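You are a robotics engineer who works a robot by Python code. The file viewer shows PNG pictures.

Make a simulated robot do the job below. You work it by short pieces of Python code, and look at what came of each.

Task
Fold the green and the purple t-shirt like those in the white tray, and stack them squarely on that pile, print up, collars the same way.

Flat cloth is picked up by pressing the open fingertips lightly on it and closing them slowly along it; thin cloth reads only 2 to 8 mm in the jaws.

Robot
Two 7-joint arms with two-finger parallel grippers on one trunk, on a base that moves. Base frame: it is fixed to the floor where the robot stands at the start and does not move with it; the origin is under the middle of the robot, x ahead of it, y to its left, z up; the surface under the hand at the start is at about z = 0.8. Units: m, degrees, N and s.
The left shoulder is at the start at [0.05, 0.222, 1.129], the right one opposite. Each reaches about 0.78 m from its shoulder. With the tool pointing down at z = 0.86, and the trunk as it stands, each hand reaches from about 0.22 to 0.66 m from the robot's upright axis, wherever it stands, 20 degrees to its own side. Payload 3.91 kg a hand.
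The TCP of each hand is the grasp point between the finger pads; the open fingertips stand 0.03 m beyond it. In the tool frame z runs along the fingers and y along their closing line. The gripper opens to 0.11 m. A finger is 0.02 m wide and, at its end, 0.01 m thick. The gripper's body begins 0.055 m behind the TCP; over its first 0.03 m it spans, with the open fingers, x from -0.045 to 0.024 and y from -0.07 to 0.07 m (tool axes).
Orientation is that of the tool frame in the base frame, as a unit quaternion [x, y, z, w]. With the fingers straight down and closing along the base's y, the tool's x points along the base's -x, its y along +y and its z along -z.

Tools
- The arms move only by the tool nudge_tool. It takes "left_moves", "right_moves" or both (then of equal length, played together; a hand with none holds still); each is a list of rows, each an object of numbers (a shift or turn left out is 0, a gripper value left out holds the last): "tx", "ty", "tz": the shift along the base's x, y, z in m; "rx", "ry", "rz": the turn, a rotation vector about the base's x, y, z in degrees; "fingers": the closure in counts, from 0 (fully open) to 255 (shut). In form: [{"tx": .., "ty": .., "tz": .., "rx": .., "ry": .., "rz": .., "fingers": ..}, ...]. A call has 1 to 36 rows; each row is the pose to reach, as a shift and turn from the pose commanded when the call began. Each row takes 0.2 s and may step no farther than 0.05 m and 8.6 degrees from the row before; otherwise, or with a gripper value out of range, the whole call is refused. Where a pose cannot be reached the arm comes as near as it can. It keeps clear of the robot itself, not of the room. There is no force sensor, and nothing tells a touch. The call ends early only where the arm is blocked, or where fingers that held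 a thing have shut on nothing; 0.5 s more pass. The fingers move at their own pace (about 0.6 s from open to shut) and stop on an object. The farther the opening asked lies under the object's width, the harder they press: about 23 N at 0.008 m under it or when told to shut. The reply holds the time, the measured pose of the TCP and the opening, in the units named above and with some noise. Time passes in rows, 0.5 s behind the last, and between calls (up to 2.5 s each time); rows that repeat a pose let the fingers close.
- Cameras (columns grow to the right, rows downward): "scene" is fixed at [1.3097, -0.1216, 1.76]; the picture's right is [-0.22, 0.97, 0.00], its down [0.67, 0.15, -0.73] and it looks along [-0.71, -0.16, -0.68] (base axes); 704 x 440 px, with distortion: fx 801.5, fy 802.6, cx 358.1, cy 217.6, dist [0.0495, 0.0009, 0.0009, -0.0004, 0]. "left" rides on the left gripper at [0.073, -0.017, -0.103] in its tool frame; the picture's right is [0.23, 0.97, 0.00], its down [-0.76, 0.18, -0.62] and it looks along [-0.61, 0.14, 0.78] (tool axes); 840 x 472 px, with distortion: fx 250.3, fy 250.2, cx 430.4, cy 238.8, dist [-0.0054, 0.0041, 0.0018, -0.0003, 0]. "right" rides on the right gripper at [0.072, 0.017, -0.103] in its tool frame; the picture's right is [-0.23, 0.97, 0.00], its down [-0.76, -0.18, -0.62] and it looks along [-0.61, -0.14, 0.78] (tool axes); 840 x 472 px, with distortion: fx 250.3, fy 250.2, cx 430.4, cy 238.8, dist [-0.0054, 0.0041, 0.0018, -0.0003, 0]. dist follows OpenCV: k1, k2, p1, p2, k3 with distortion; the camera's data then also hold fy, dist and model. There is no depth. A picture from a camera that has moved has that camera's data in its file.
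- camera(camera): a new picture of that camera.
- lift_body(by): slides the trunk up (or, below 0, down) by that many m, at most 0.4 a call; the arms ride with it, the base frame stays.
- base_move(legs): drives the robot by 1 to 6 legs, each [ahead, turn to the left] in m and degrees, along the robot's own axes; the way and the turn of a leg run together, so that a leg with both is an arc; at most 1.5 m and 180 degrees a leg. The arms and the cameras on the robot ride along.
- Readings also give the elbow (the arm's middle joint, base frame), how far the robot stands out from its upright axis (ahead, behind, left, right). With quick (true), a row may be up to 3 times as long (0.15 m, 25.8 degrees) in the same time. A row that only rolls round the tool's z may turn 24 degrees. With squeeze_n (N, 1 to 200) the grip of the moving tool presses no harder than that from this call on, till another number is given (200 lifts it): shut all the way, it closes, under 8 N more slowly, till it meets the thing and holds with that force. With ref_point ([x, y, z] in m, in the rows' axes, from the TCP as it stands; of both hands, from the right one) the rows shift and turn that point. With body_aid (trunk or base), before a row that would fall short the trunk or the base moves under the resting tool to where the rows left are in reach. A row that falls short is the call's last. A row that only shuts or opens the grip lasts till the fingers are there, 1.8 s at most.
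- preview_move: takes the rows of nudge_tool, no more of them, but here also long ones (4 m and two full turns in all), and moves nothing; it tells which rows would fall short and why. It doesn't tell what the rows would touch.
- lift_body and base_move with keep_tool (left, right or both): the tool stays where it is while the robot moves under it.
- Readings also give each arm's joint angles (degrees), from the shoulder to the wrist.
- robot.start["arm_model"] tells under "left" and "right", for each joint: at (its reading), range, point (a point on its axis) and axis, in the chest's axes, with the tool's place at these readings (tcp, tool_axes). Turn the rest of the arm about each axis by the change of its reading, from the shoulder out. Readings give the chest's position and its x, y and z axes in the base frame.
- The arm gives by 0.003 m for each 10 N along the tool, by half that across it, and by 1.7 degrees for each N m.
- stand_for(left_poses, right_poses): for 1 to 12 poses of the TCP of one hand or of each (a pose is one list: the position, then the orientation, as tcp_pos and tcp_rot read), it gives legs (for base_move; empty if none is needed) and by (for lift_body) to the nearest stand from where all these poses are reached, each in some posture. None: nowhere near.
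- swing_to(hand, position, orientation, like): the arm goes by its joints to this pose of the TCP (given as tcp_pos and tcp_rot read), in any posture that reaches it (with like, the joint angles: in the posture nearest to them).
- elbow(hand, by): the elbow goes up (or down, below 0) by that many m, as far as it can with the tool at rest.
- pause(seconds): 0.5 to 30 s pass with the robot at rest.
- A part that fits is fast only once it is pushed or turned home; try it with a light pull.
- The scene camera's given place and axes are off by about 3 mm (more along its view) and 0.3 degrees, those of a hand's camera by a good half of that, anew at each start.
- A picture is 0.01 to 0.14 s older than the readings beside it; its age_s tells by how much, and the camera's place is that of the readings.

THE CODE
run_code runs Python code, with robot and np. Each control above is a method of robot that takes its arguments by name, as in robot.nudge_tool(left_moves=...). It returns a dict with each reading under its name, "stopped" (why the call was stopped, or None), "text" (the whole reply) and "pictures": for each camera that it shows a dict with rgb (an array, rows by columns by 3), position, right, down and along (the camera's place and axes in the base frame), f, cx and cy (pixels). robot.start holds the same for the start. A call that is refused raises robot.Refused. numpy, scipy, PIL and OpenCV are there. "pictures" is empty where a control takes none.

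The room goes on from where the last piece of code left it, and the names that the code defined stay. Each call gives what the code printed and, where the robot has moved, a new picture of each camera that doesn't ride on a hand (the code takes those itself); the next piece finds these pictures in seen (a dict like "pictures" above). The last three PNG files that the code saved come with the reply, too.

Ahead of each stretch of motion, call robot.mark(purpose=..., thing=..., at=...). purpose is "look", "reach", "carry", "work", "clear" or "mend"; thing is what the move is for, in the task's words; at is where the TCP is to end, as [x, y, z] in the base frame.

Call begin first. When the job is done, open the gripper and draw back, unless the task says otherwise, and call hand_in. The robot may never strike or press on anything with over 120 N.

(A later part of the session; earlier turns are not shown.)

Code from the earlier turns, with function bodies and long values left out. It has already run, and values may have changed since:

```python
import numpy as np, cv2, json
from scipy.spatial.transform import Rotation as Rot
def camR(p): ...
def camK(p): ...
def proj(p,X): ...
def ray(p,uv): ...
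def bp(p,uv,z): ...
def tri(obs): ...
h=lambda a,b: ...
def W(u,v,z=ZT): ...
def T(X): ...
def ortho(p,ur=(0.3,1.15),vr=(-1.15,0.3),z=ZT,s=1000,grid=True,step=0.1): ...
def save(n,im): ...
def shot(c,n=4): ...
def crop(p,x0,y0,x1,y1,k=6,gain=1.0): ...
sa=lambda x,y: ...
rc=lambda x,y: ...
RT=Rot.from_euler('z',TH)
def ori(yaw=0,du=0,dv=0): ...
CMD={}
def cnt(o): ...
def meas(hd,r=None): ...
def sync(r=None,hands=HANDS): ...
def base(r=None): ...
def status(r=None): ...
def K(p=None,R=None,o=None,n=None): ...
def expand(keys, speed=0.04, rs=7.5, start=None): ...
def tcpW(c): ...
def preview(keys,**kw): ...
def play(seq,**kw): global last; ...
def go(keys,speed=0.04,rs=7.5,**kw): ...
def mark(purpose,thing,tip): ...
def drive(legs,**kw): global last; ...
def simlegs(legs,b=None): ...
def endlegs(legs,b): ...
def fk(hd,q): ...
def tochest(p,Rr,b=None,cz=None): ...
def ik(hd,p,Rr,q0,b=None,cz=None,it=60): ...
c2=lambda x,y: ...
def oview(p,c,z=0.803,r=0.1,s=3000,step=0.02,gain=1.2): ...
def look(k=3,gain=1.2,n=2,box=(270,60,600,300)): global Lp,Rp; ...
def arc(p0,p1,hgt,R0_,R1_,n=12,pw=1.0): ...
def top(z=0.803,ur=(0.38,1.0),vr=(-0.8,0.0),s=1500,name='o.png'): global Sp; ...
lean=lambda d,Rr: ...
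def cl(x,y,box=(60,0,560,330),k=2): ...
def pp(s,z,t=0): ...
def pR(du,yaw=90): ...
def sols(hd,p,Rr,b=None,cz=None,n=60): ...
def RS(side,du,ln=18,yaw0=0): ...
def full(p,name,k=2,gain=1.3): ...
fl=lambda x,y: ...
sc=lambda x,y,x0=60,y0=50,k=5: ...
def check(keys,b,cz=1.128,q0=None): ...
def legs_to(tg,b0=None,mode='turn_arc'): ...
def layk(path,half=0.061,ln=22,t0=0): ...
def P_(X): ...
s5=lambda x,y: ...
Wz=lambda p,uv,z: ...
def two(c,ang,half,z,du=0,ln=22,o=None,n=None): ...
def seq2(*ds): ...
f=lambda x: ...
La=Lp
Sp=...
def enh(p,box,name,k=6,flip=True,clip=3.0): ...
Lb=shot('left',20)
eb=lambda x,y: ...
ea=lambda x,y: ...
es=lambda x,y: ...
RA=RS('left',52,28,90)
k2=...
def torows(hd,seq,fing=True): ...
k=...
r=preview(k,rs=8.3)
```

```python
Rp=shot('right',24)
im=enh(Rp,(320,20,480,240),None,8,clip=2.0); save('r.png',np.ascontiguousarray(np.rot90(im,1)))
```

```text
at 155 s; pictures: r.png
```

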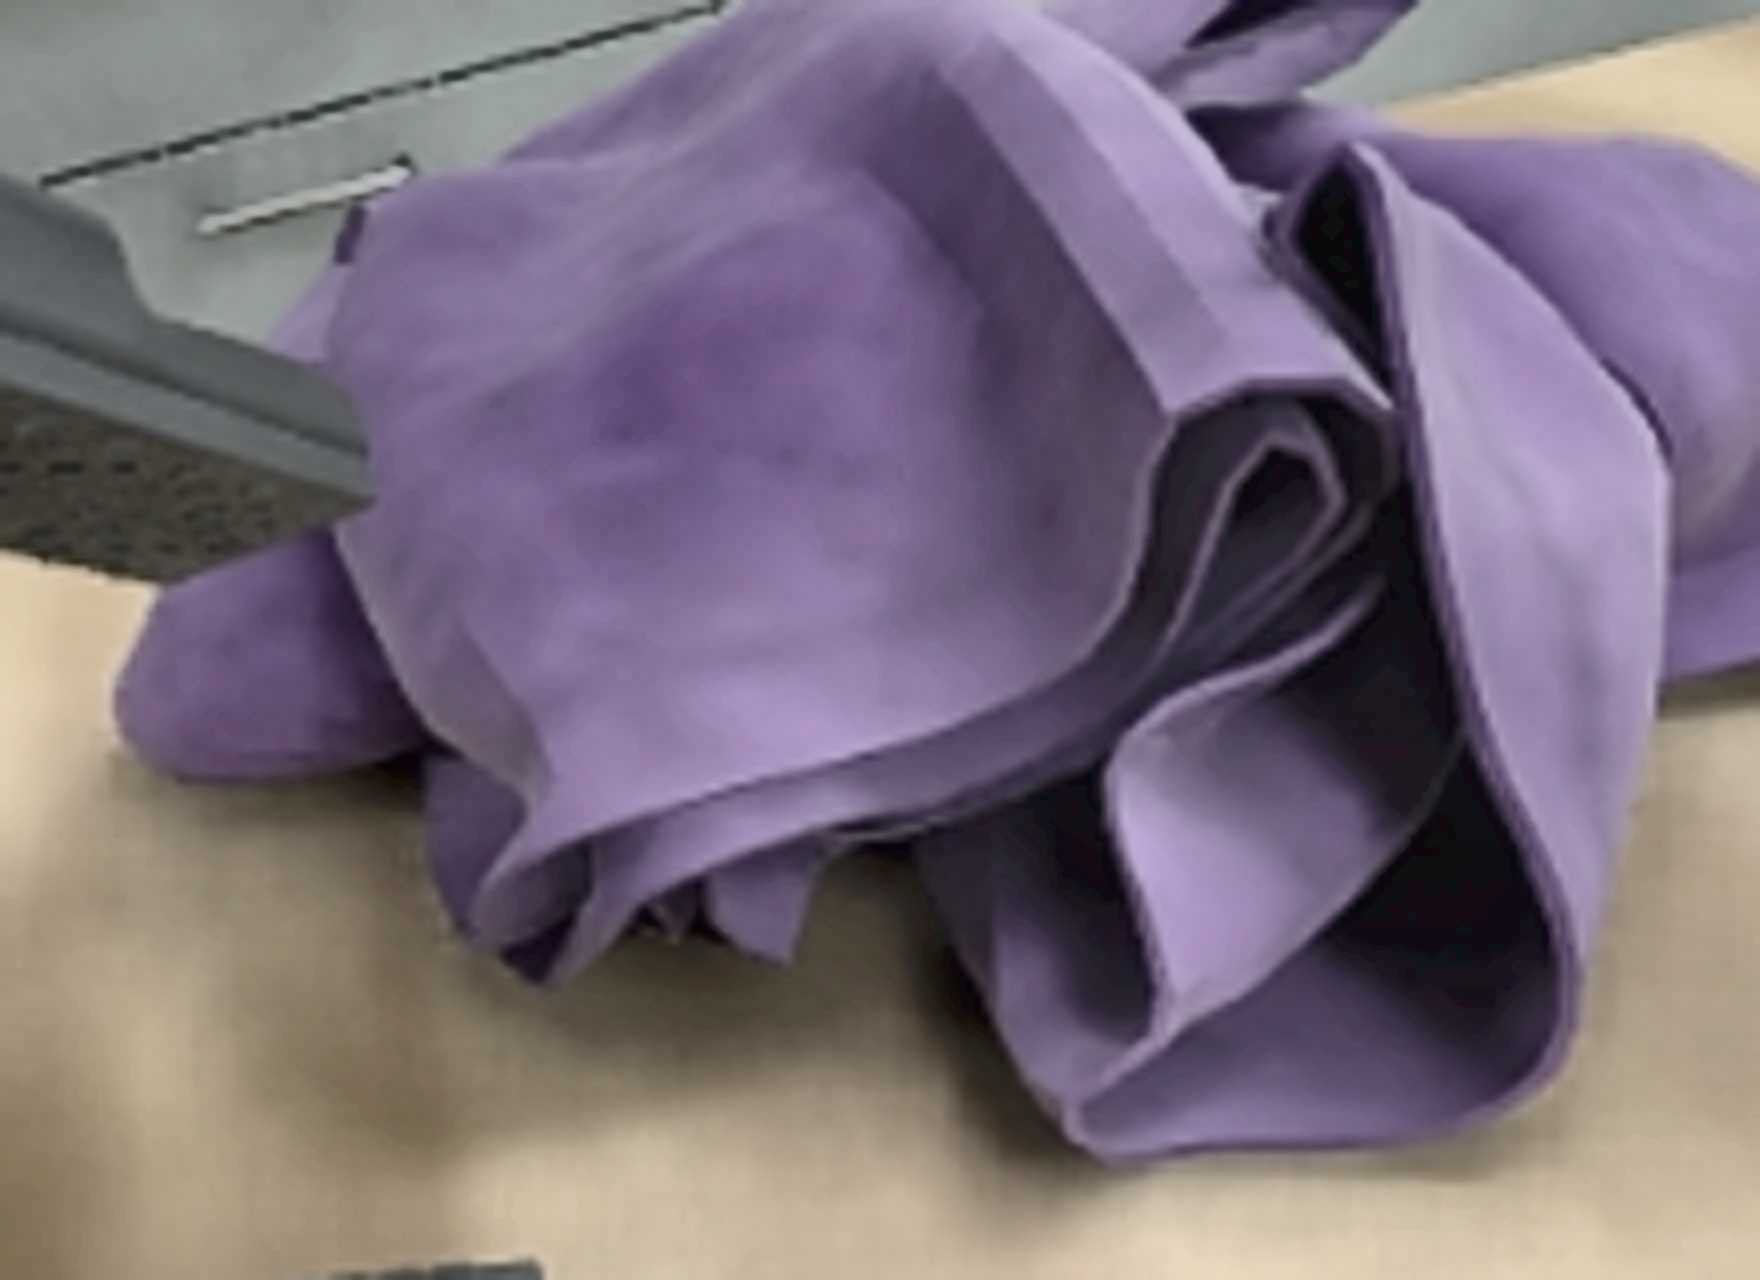

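```python
er=lambda X,Y:(480-(1279-Y+.5)/8-.5,240-(X+.5)/8-.5)
for n,o in {'Aseam':[(Rp,er(478,925)),(Lb,eb(1110,1260))],'Alow':[(Rp,er(548,980)),(Lb,eb(1075,1302))],'hem3cm':[(Rp,er(800,780)),(Lb,eb(1205,1020))],'seam3cm':[(Rp,er(400,700)),(Lb,eb(900,1205))],'C':[(Rp,er(1090,1140)),(Lb,eb(1405,1085))],'C2':[(Rp,er(1160,1020)),(Lb,eb(1425,1030))],'lump':[(Rp,er(130,720)),(Lb,eb(450,1268))]}.items():
    X,e=tri(o); print(n,T(X).round(4),np.round(e,4),'tool',RA.inv().apply(T(X)-CMD['right']['p']).round(3))
for z in (0.805,0.815): print('under',T(bp(Rp,er(790,960),z)).round(3),T(bp(Rp,er(660,930),z)).round(3))
print(RA.as_matrix().T.round(2))
```

```text
Aseam [ 0.6819 -0.0842  0.8159] [0.0011 0.0011] tool [-0.007  0.002  0.042]
Alow [ 0.6816 -0.0833  0.8085] [0.0048 0.0048] tool [-0.009  0.007  0.047]
hem3cm [ 0.711  -0.0841  0.8245] [0.0002 0.0002] tool [ 0.021 -0.005  0.051]
seam3cm [ 0.6774 -0.0589  0.8282] [0.0012 0.0012] tool [-0.016 -0.024  0.051]
C [ 0.7211 -0.1137  0.8039] [0.0025 0.0025] tool [0.035 0.029 0.047]
C2 [ 0.7271 -0.1124  0.8136] [0.0023 0.0023] tool [0.043 0.021 0.045]
lump [ 0.644  -0.0095  0.809 ] [0.0025 0.0025] tool [-0.07  -0.039  0.08 ]
under [ 0.709 -0.084  0.805] [ 0.699 -0.075  0.805]
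under [ 0.705 -0.098  0.815] [ 0.696 -0.089  0.815]
[[ 0.88 -0.37  0.29]
 [-0.   -0.62 -0.79]
 [ 0.47  0.7  -0.54]]
at 155 s; pictures: none, as the robot has not moved
```

```python
k={'right':[K([0.655,-0.074,0.833],o=0.046,n=2),K([0.690,-0.059,0.8315],n=4),K([0.691,-0.059,0.830],o=0.010,n=5),K(o=0.0,n=1)]}
r=preview(k)
if 'every row' in r['text']:
    go(k); Rp=shot('right',6); Lp=shot('left',6)
    enh(Rp,(200,0,680,300),'r.png',3); enh(Lp,(280,0,620,260),'l.png',4)
```

```text
rows 12 | every row is in reach
t 159.4 stopped None base [ 0.209 -0.343  0.736] chest z 1.126
left tip [ 0.7552 -0.0351  0.9251] err mm [ 0.2 -0.1  0.1] ang 0.2 open 0.11 elbow [0.49 0.06 1.16] q [98.7, 39.8, -102.6, 64.2, -79.7, 89.3, -142.4]
right tip [ 0.6913 -0.0586  0.8302] err mm [0.3 0.4 0.2] ang 0.2 open 0.0034 elbow [ 0.5  -0.49  0.97] q [55.8, -10.8, -81.8, 66.4, -155.0, 37.0, 104.3]
at 160 s; pictures: scene, r.png, l.png
```

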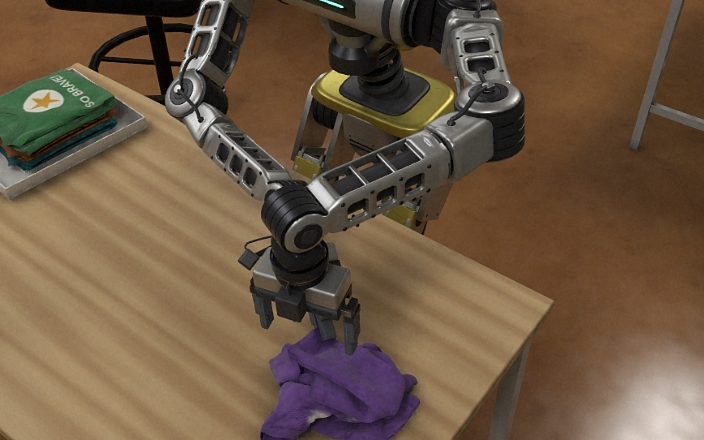

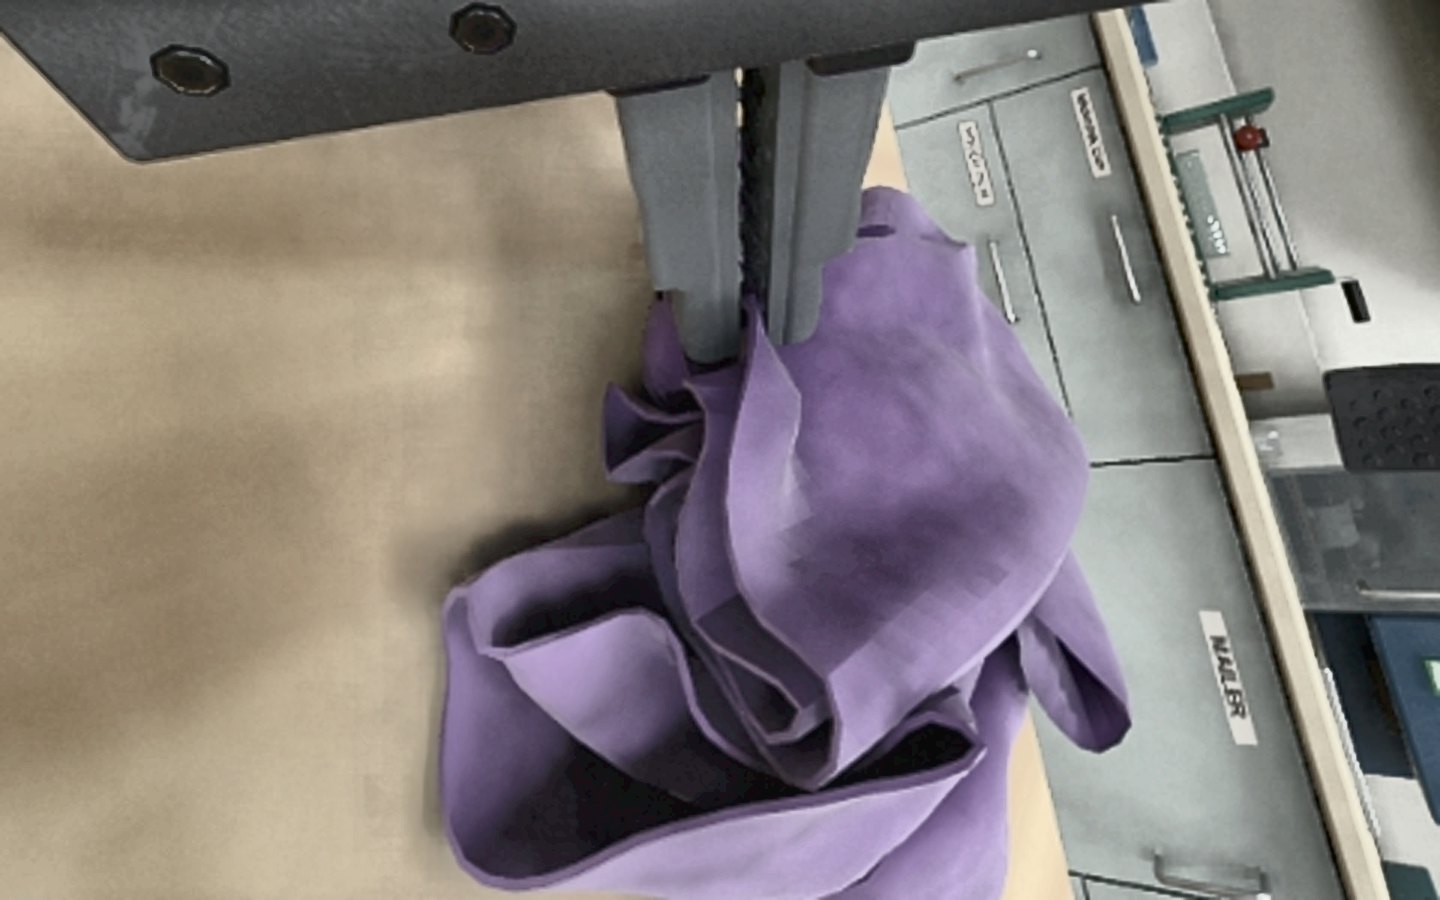

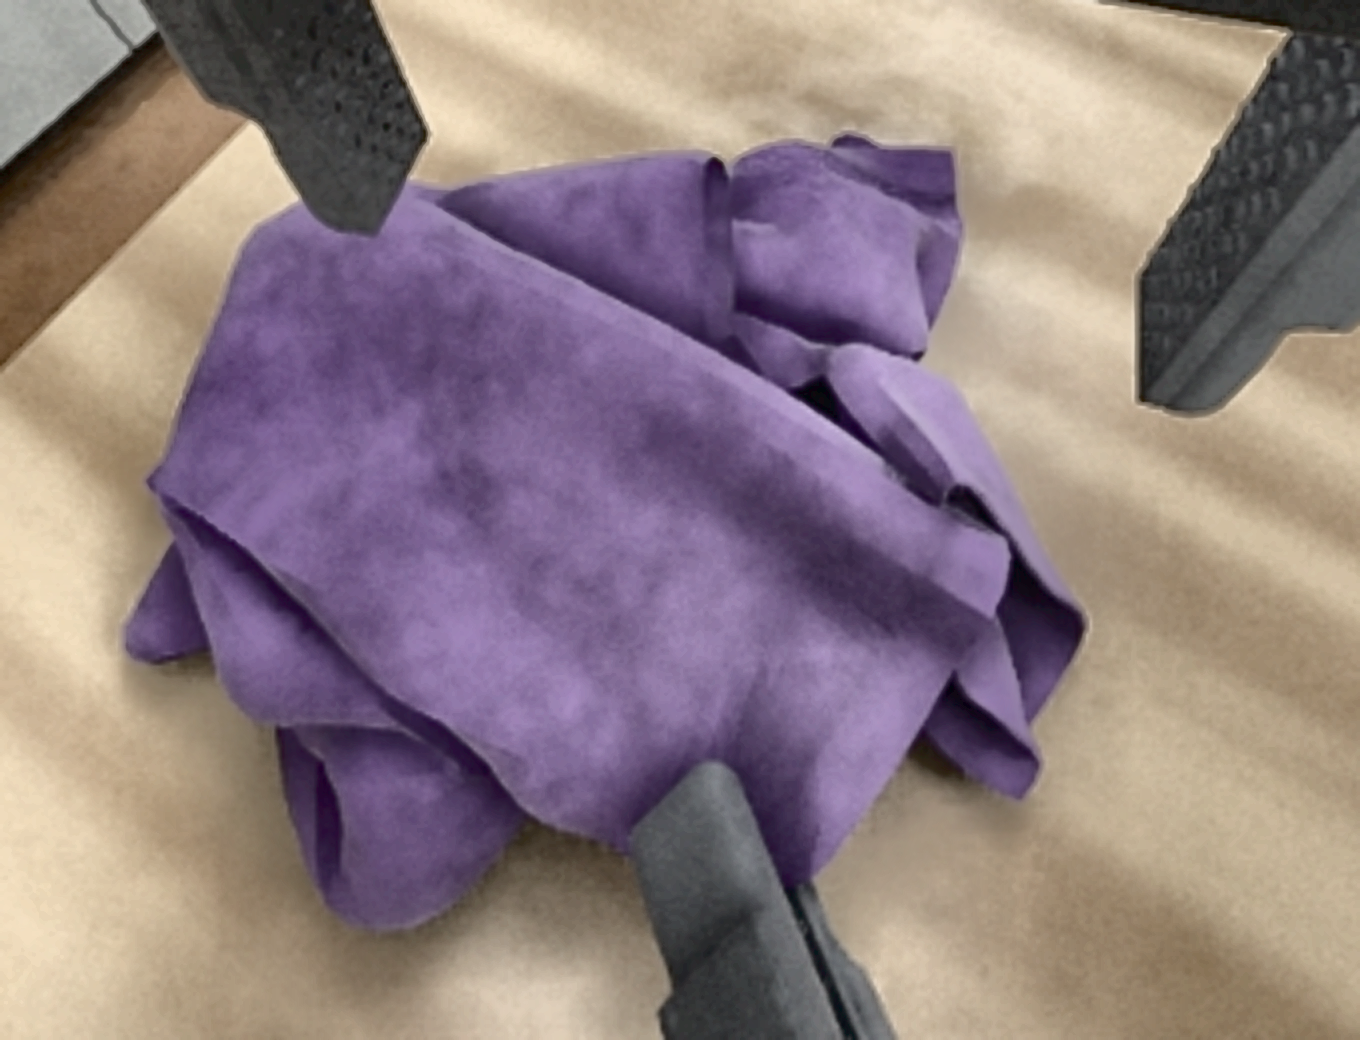

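```python
k={'right':[K([0.67,-0.12,0.89],RS('left',45,28,95)),K([0.58,-0.34,0.99],RS('left',32,28,110))],
   'left':[K([0.765,-0.04,0.98],o=0.09),K([0.77,-0.08,1.0],ori(yaw=10),0.09)]}
r=preview(k)
mark('work','purple t-shirt',[0.58,-0.34,0.99])
if 'every row' in r['text']:
    go(k,speed=0.03); Rp=shot('right',6); Lp=shot('left',6); Sp=shot('scene',6)
    enh(Rp,(200,0,680,300),'r.png',3); enh(Lp,(160,0,620,280),'l.png',3); enh(Sp,(150,130,450,440),'s.png',4,False,2.0)
```

```text
rows 10 | every row is in reach
t 162.7 stopped None base [ 0.209 -0.343  0.736] chest z 1.1259
left tip [ 0.7705 -0.0801  0.9998] err mm [ 0.5 -0.1 -0.2] ang 0.4 open 0.09 elbow [0.51 0.03 1.19] q [104.9, 33.5, -99.2, 61.1, -78.4, 95.1, -143.6]
right tip [ 0.58   -0.3398  0.9901] err mm [0.  0.2 0.1] ang 0.2 open 0.0034 elbow [ 0.49 -0.75  1.09] q [80.5, 43.6, -73.3, 132.1, -105.3, 63.9, 78.8]
at 164 s; pictures: scene, r.png, l.png, s.png
```

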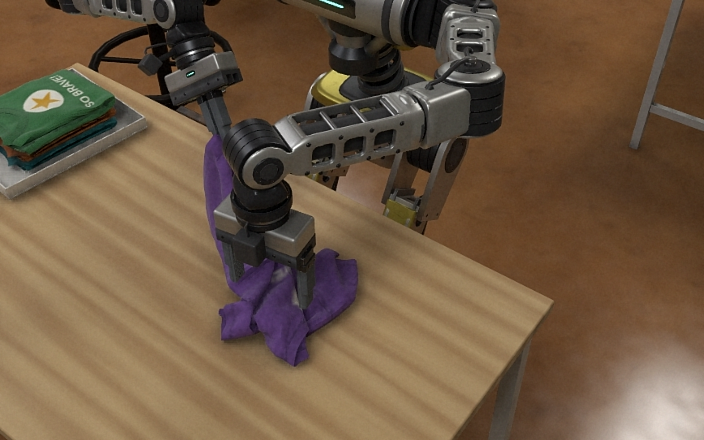

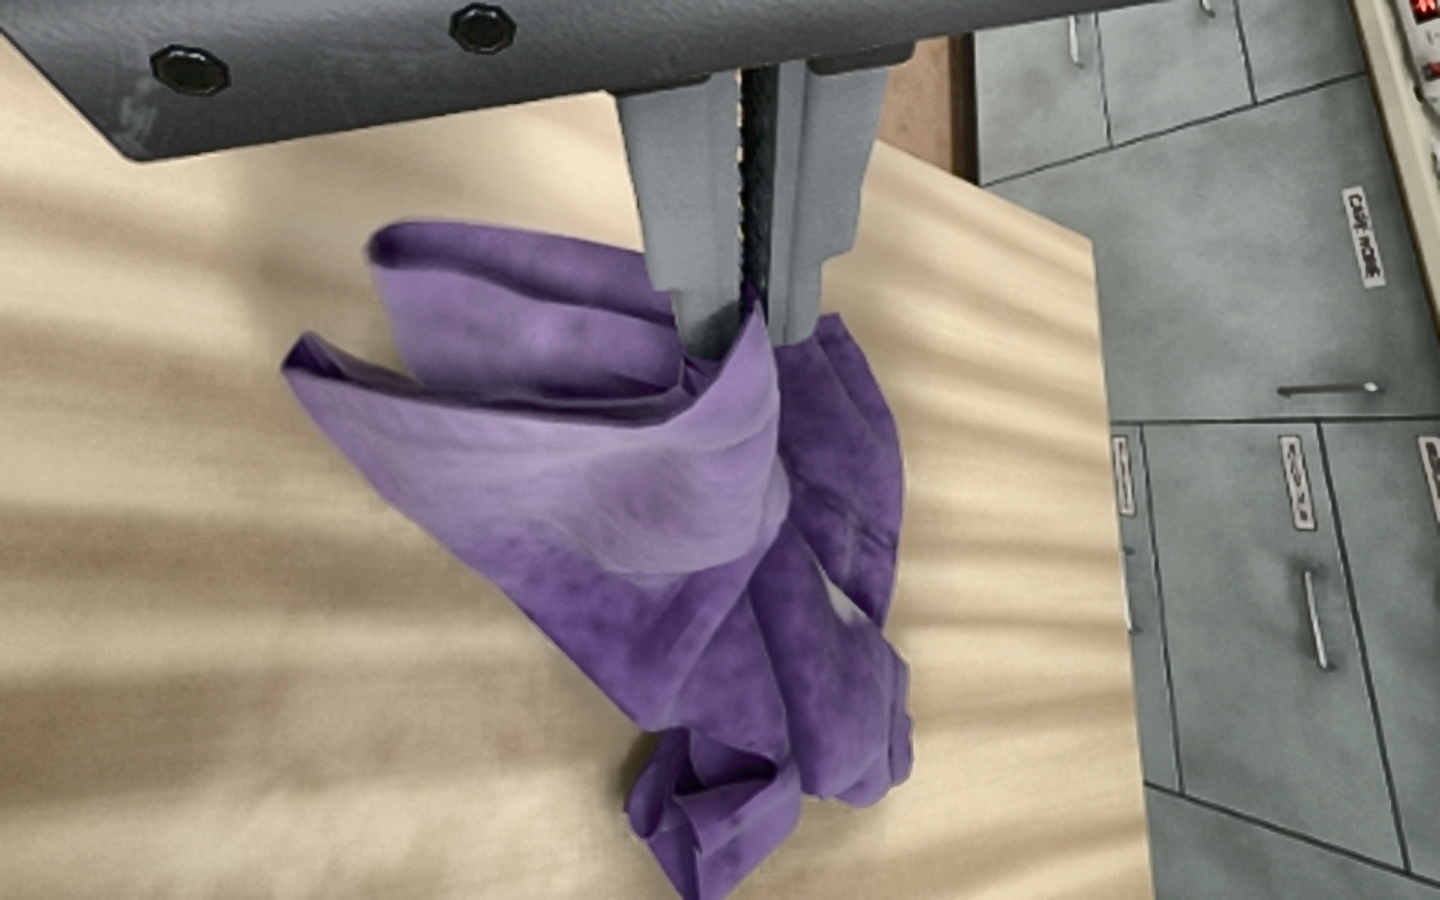

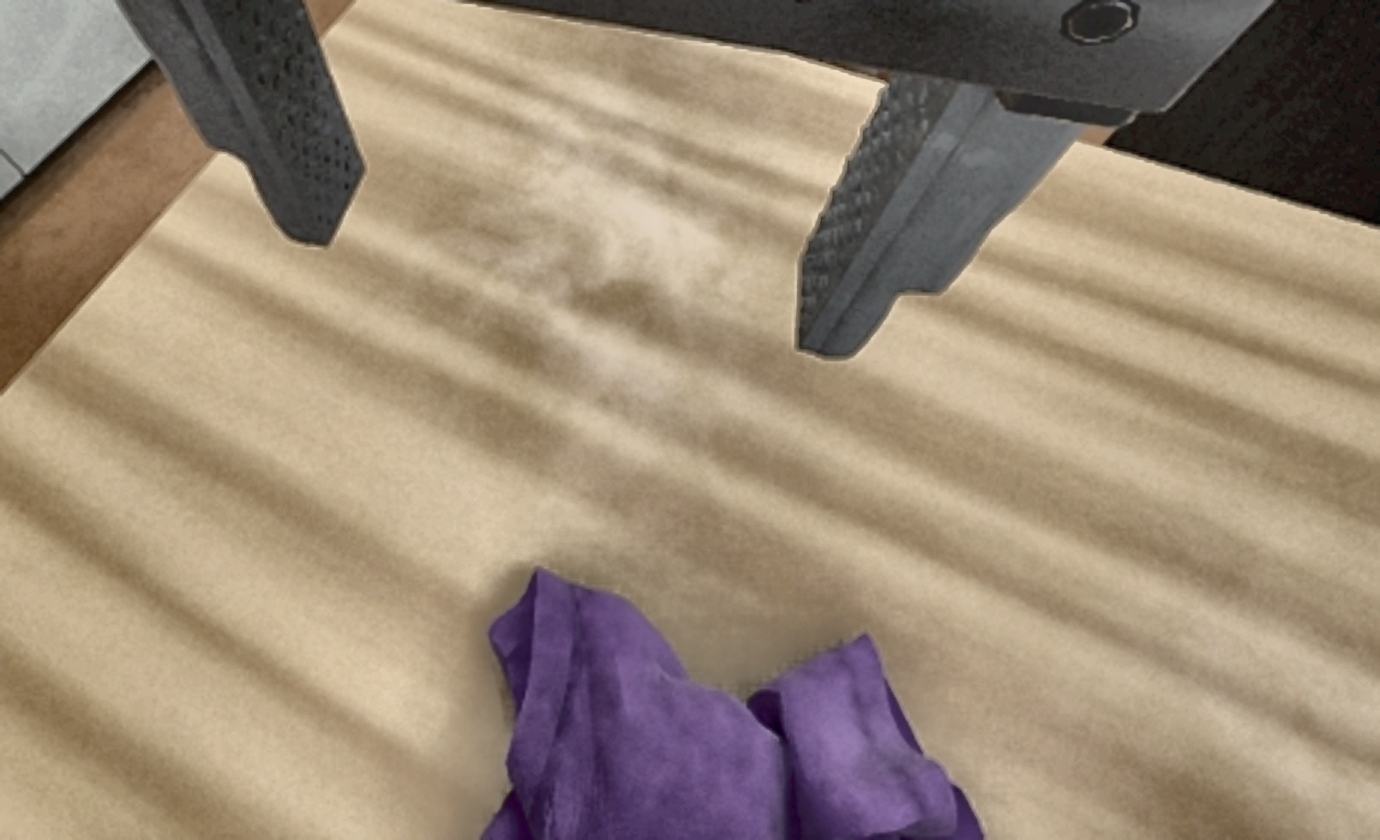

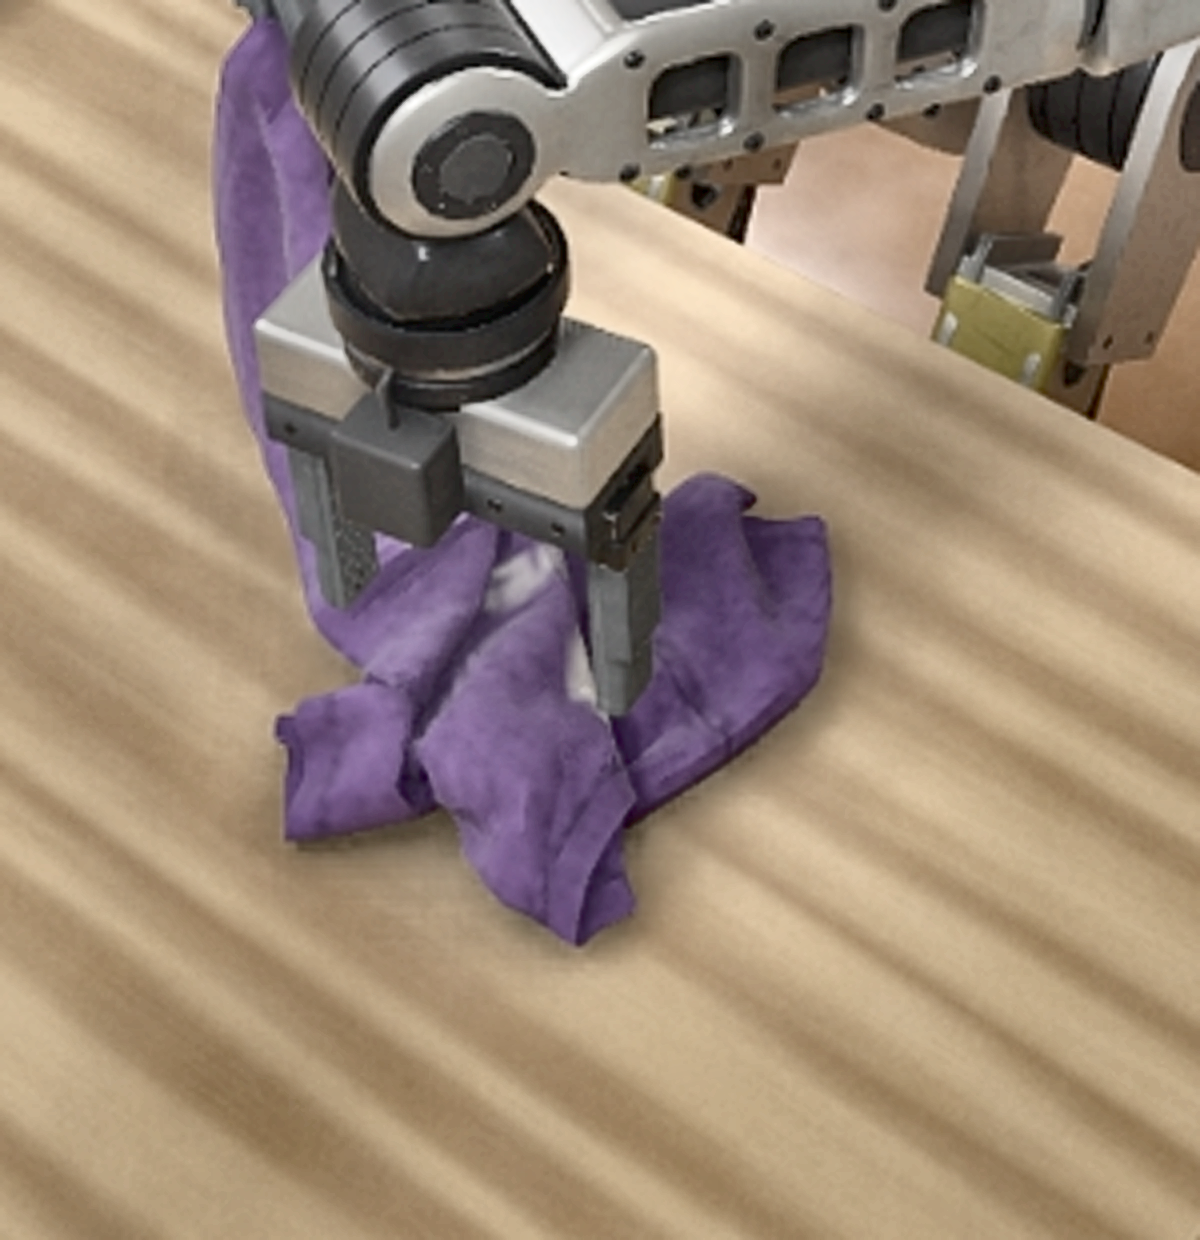

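```python
k={'right':[K([0.59,-0.39,1.10],RS('left',15,28,145)),K([0.60,-0.42,1.21],RS('right',0,30))],
   'left':[K([0.66,-0.05,1.0],ori(yaw=10,dv=-20),0.08),K([0.56,-0.14,0.96],ori(yaw=10,dv=-50),0.07)]}
r=preview(k)
if 'every row' in r['text']:
    go(k,speed=0.03); Rp=shot('right',6); Lp=shot('left',6); Sp=shot('scene',6)
    full(Rp,'r.png',gain=1.7); full(Lp,'l.png',gain=1.7); enh(Sp,(100,0,400,380),'s.png',3,False,2.0)
```

```text
rows 12 | every row is in reach
t 167.0 stopped None base [ 0.209 -0.343  0.736] chest z 1.1263
left tip [ 0.5604 -0.14    0.9607] err mm [ 0.4 -0.   0.7] ang 0.2 open 0.0687 elbow [0.31 0.17 1.12] q [88.0, 82.6, -92.7, 117.3, -46.4, 61.6, -149.6]
right tip [ 0.6004 -0.4195  1.2098] err mm [ 0.4  0.5 -0.2] ang 0.3 open 0.0034 elbow [ 0.51 -0.72  1.2 ] q [104.9, 34.4, -54.7, 91.4, -61.3, 104.0, -15.9]
at 169 s; pictures: scene, r.png, l.png, s.png
```

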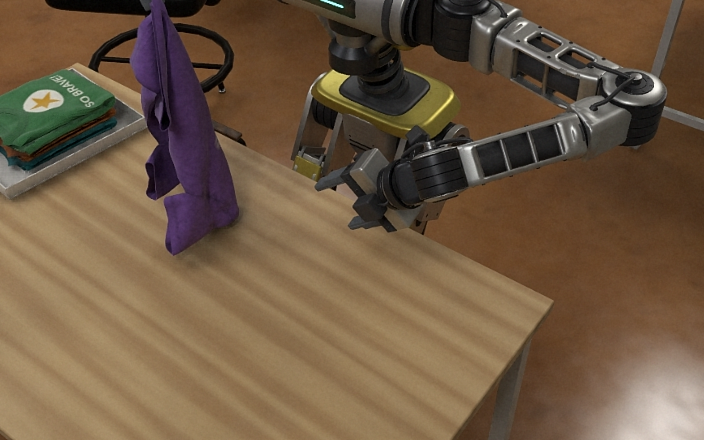

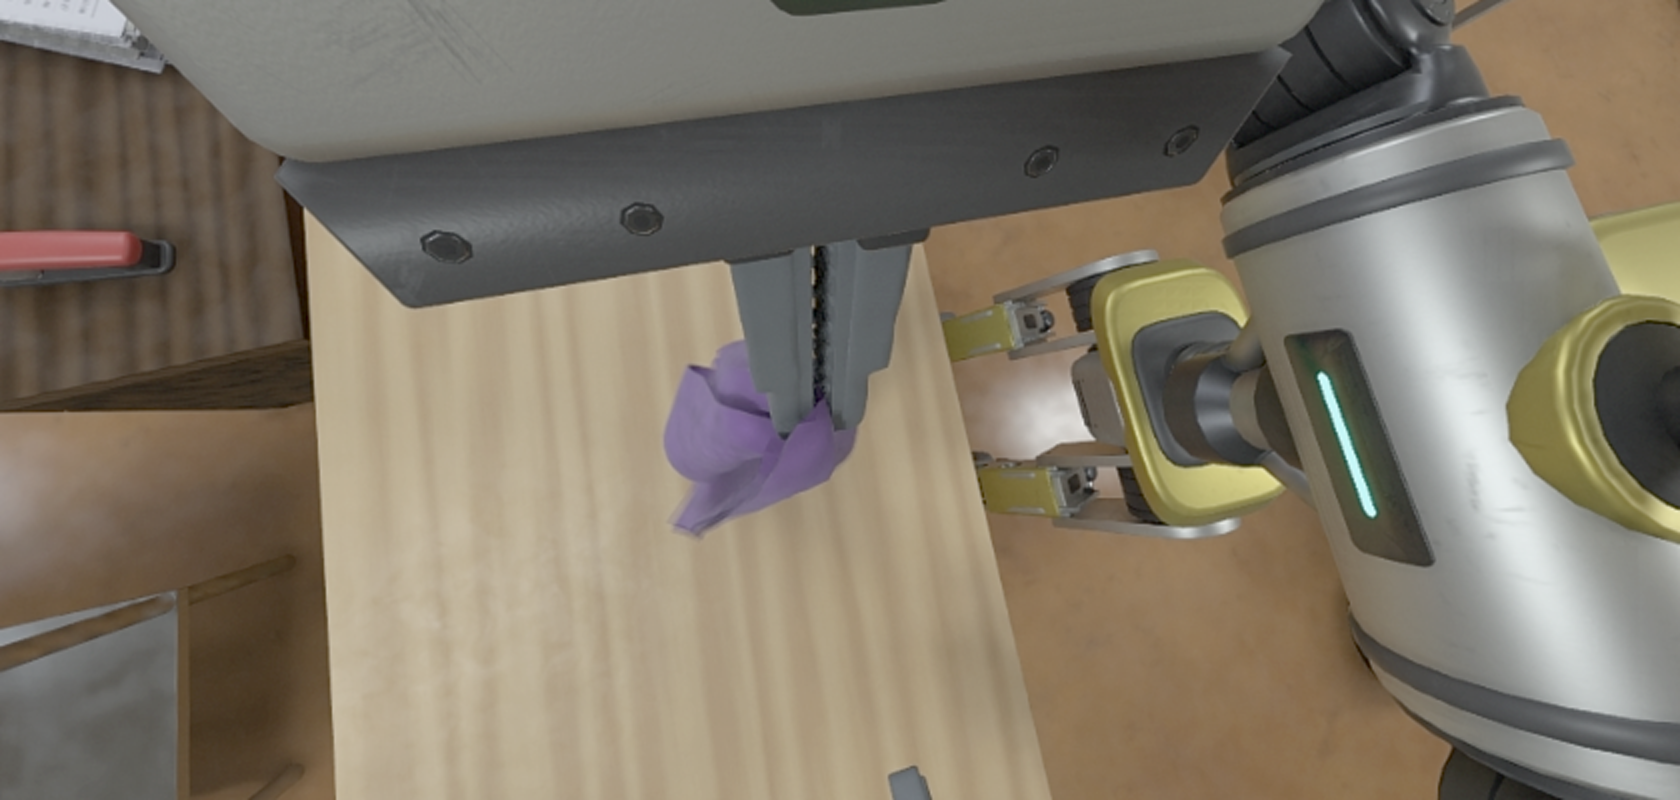

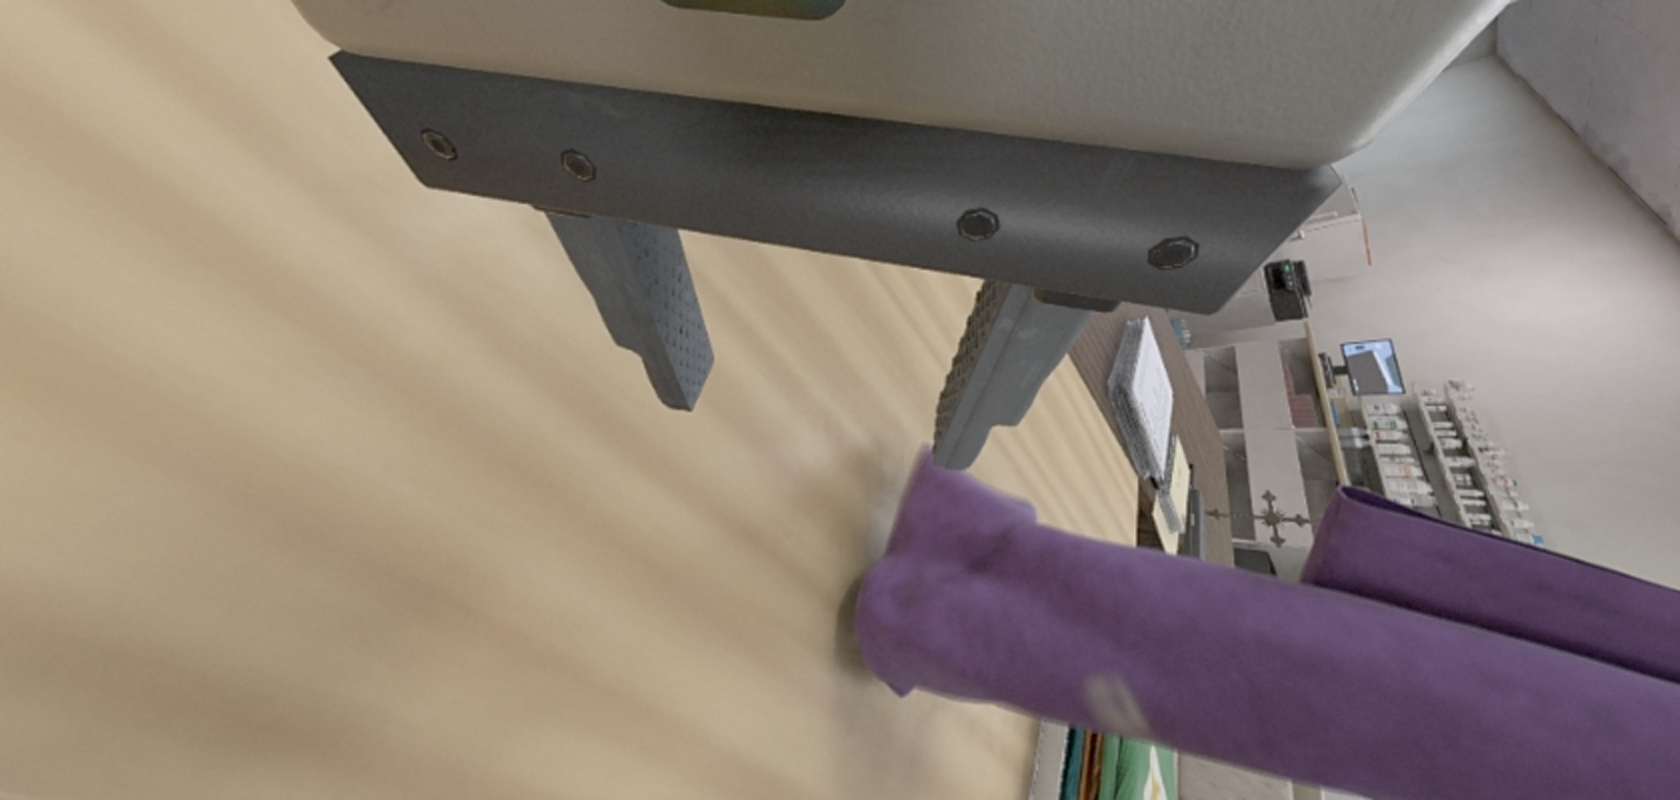

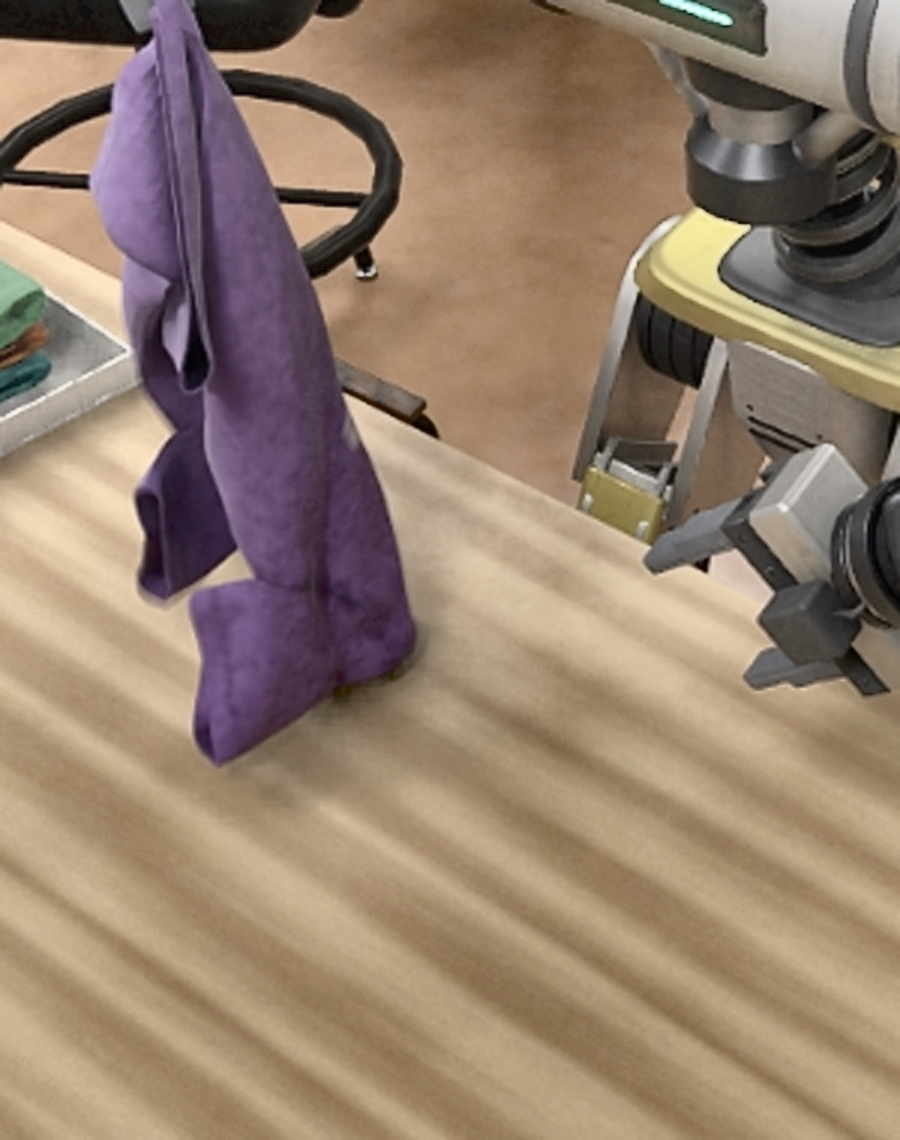

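```python
Rp=shot('right',8); Lp=shot('left',8); Sp=shot('scene',12)
enh(Sp,(115,0,255,270),'s.png',6,False,2.5); enh(Rp,(380,110,530,260),'r.png',8,clip=2.5)
im=enh(Lp,(0,0,440,220),None,4,clip=2.5); save('l.png',np.ascontiguousarray(np.rot90(im,1)))
```

```text
at 170 s; pictures: s.png, r.png, l.png
```

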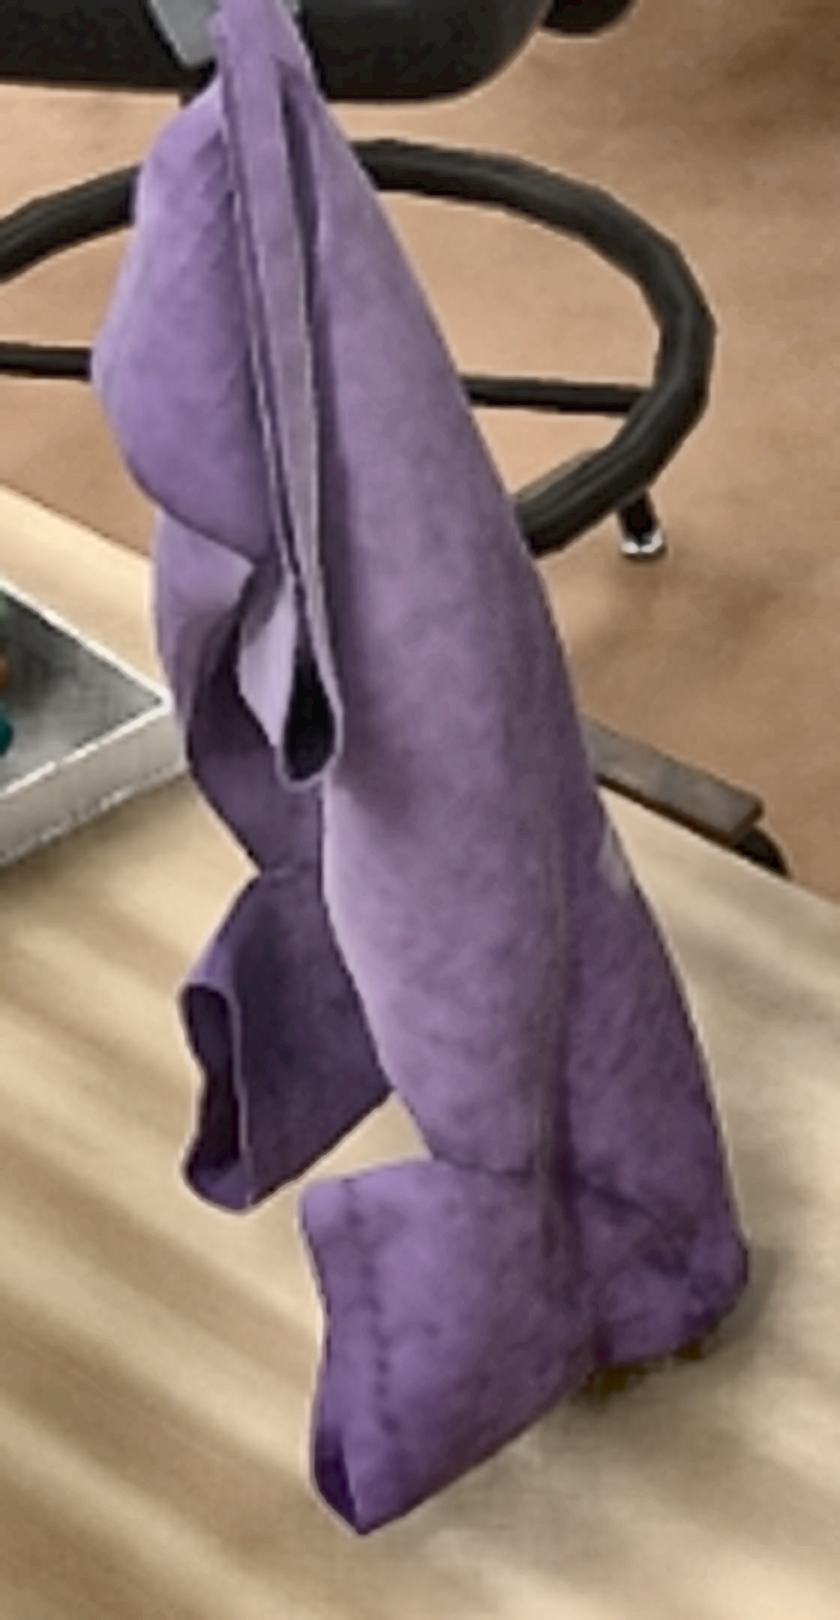

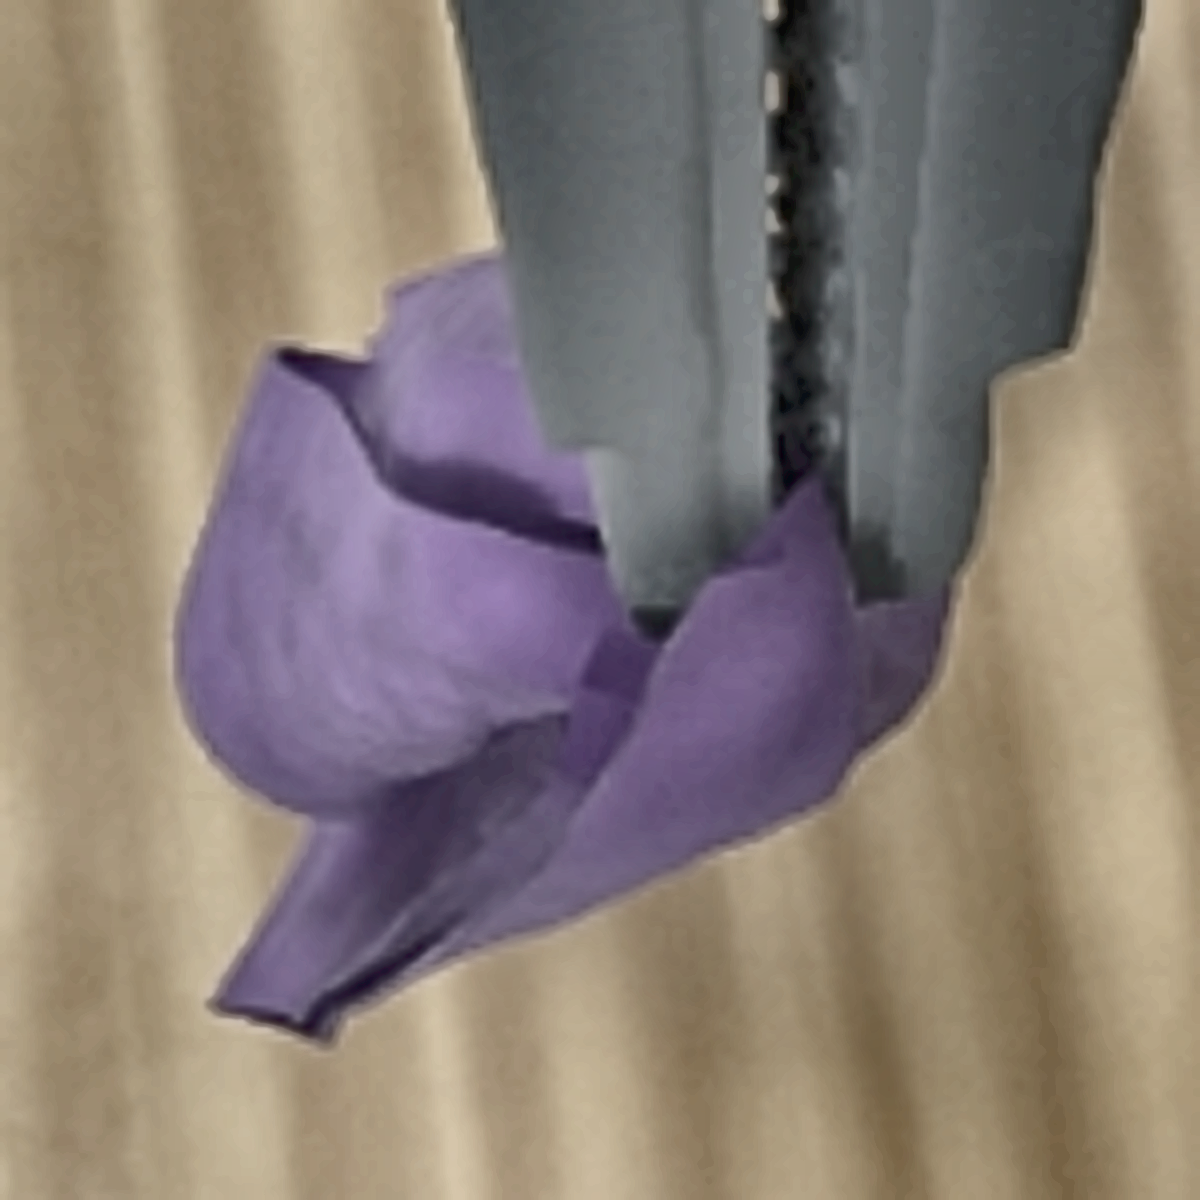

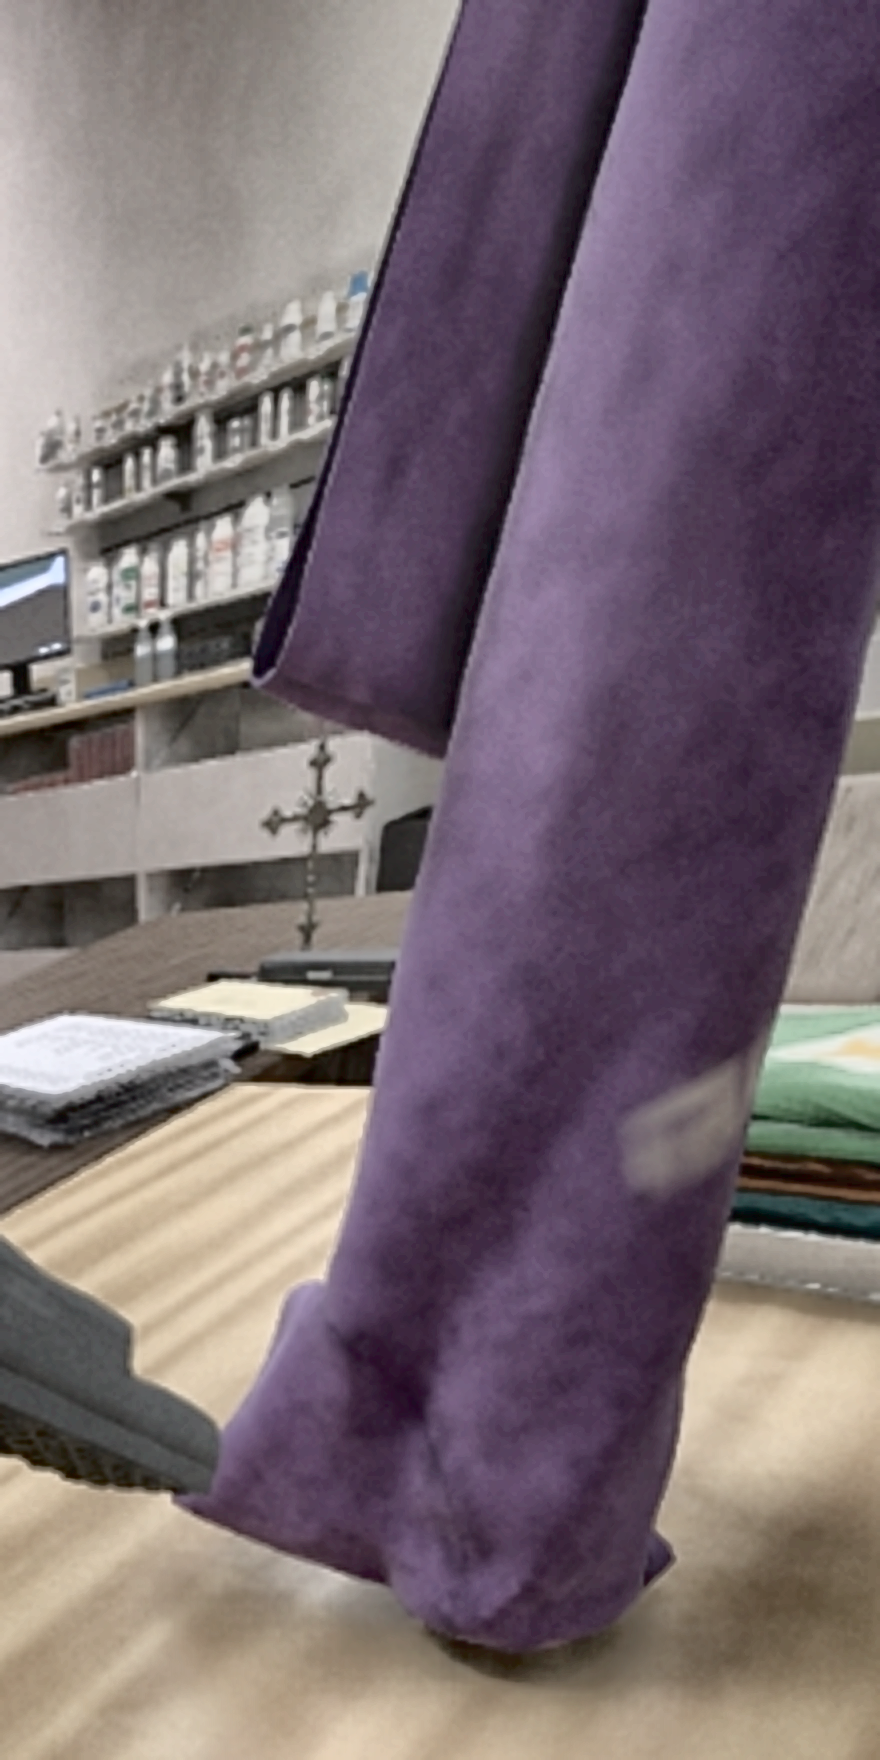

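```python
s6=lambda x,y:(115+(x+.5)/6-.5,(y+.5)/6-.5); l4=lambda X,Y:(440-(1759-Y+.5)/4-.5,220-(X+.5)/4-.5); r8=lambda x,y:(530-(x+.5)/8-.5,260-(y+.5)/8-.5)
for n,o in {'corner':[(Sp,s6(305,782)),(Lp,l4(262,683))],'corner3':[(Sp,s6(305,782)),(Lp,l4(262,683)),(Rp,r8(322,1035))],'sleeve tip':[(Sp,s6(362,1532)),(Lp,l4(175,1498))],'sleeve in':[(Sp,s6(305,1195)),(Lp,l4(300,1285))],
 'other':[(Sp,s6(95,365)),(Rp,r8(278,350))],'other2':[(Sp,s6(190,750)),(Rp,r8(278,350))],'hem mid':[(Sp,s6(300,480)),(Lp,l4(375,260))],'seam':[(Sp,s6(240,670)),(Lp,l4(440,755))]}.items():
    X,e=tri(o); print(n,T(X).round(4),np.round(e,4))
print('grip',CMD['right']['p'])
```

```text
corner [ 0.6672 -0.3611  1.0641] [0.0013 0.0013]
corner3 [ 0.6652 -0.3592  1.0642] [0.0032 0.0011 0.0031]
sleeve tip [ 0.6941 -0.3678  0.8263] [0.0021 0.0021]
sleeve in [ 0.6638 -0.4021  0.9071] [0.001 0.001]
other [ 0.6433 -0.4442  1.1344] [0.002 0.002]
other2 [ 0.6493 -0.4489  1.0225] [0.0115 0.0115]
hem mid [ 0.6474 -0.3714  1.1244] [0.0075 0.0075]
seam [ 0.6409 -0.4163  1.0488] [0.0062 0.0062]
grip [ 0.6  -0.42  1.21]
at 170 s; pictures: none, as the robot has not moved
```

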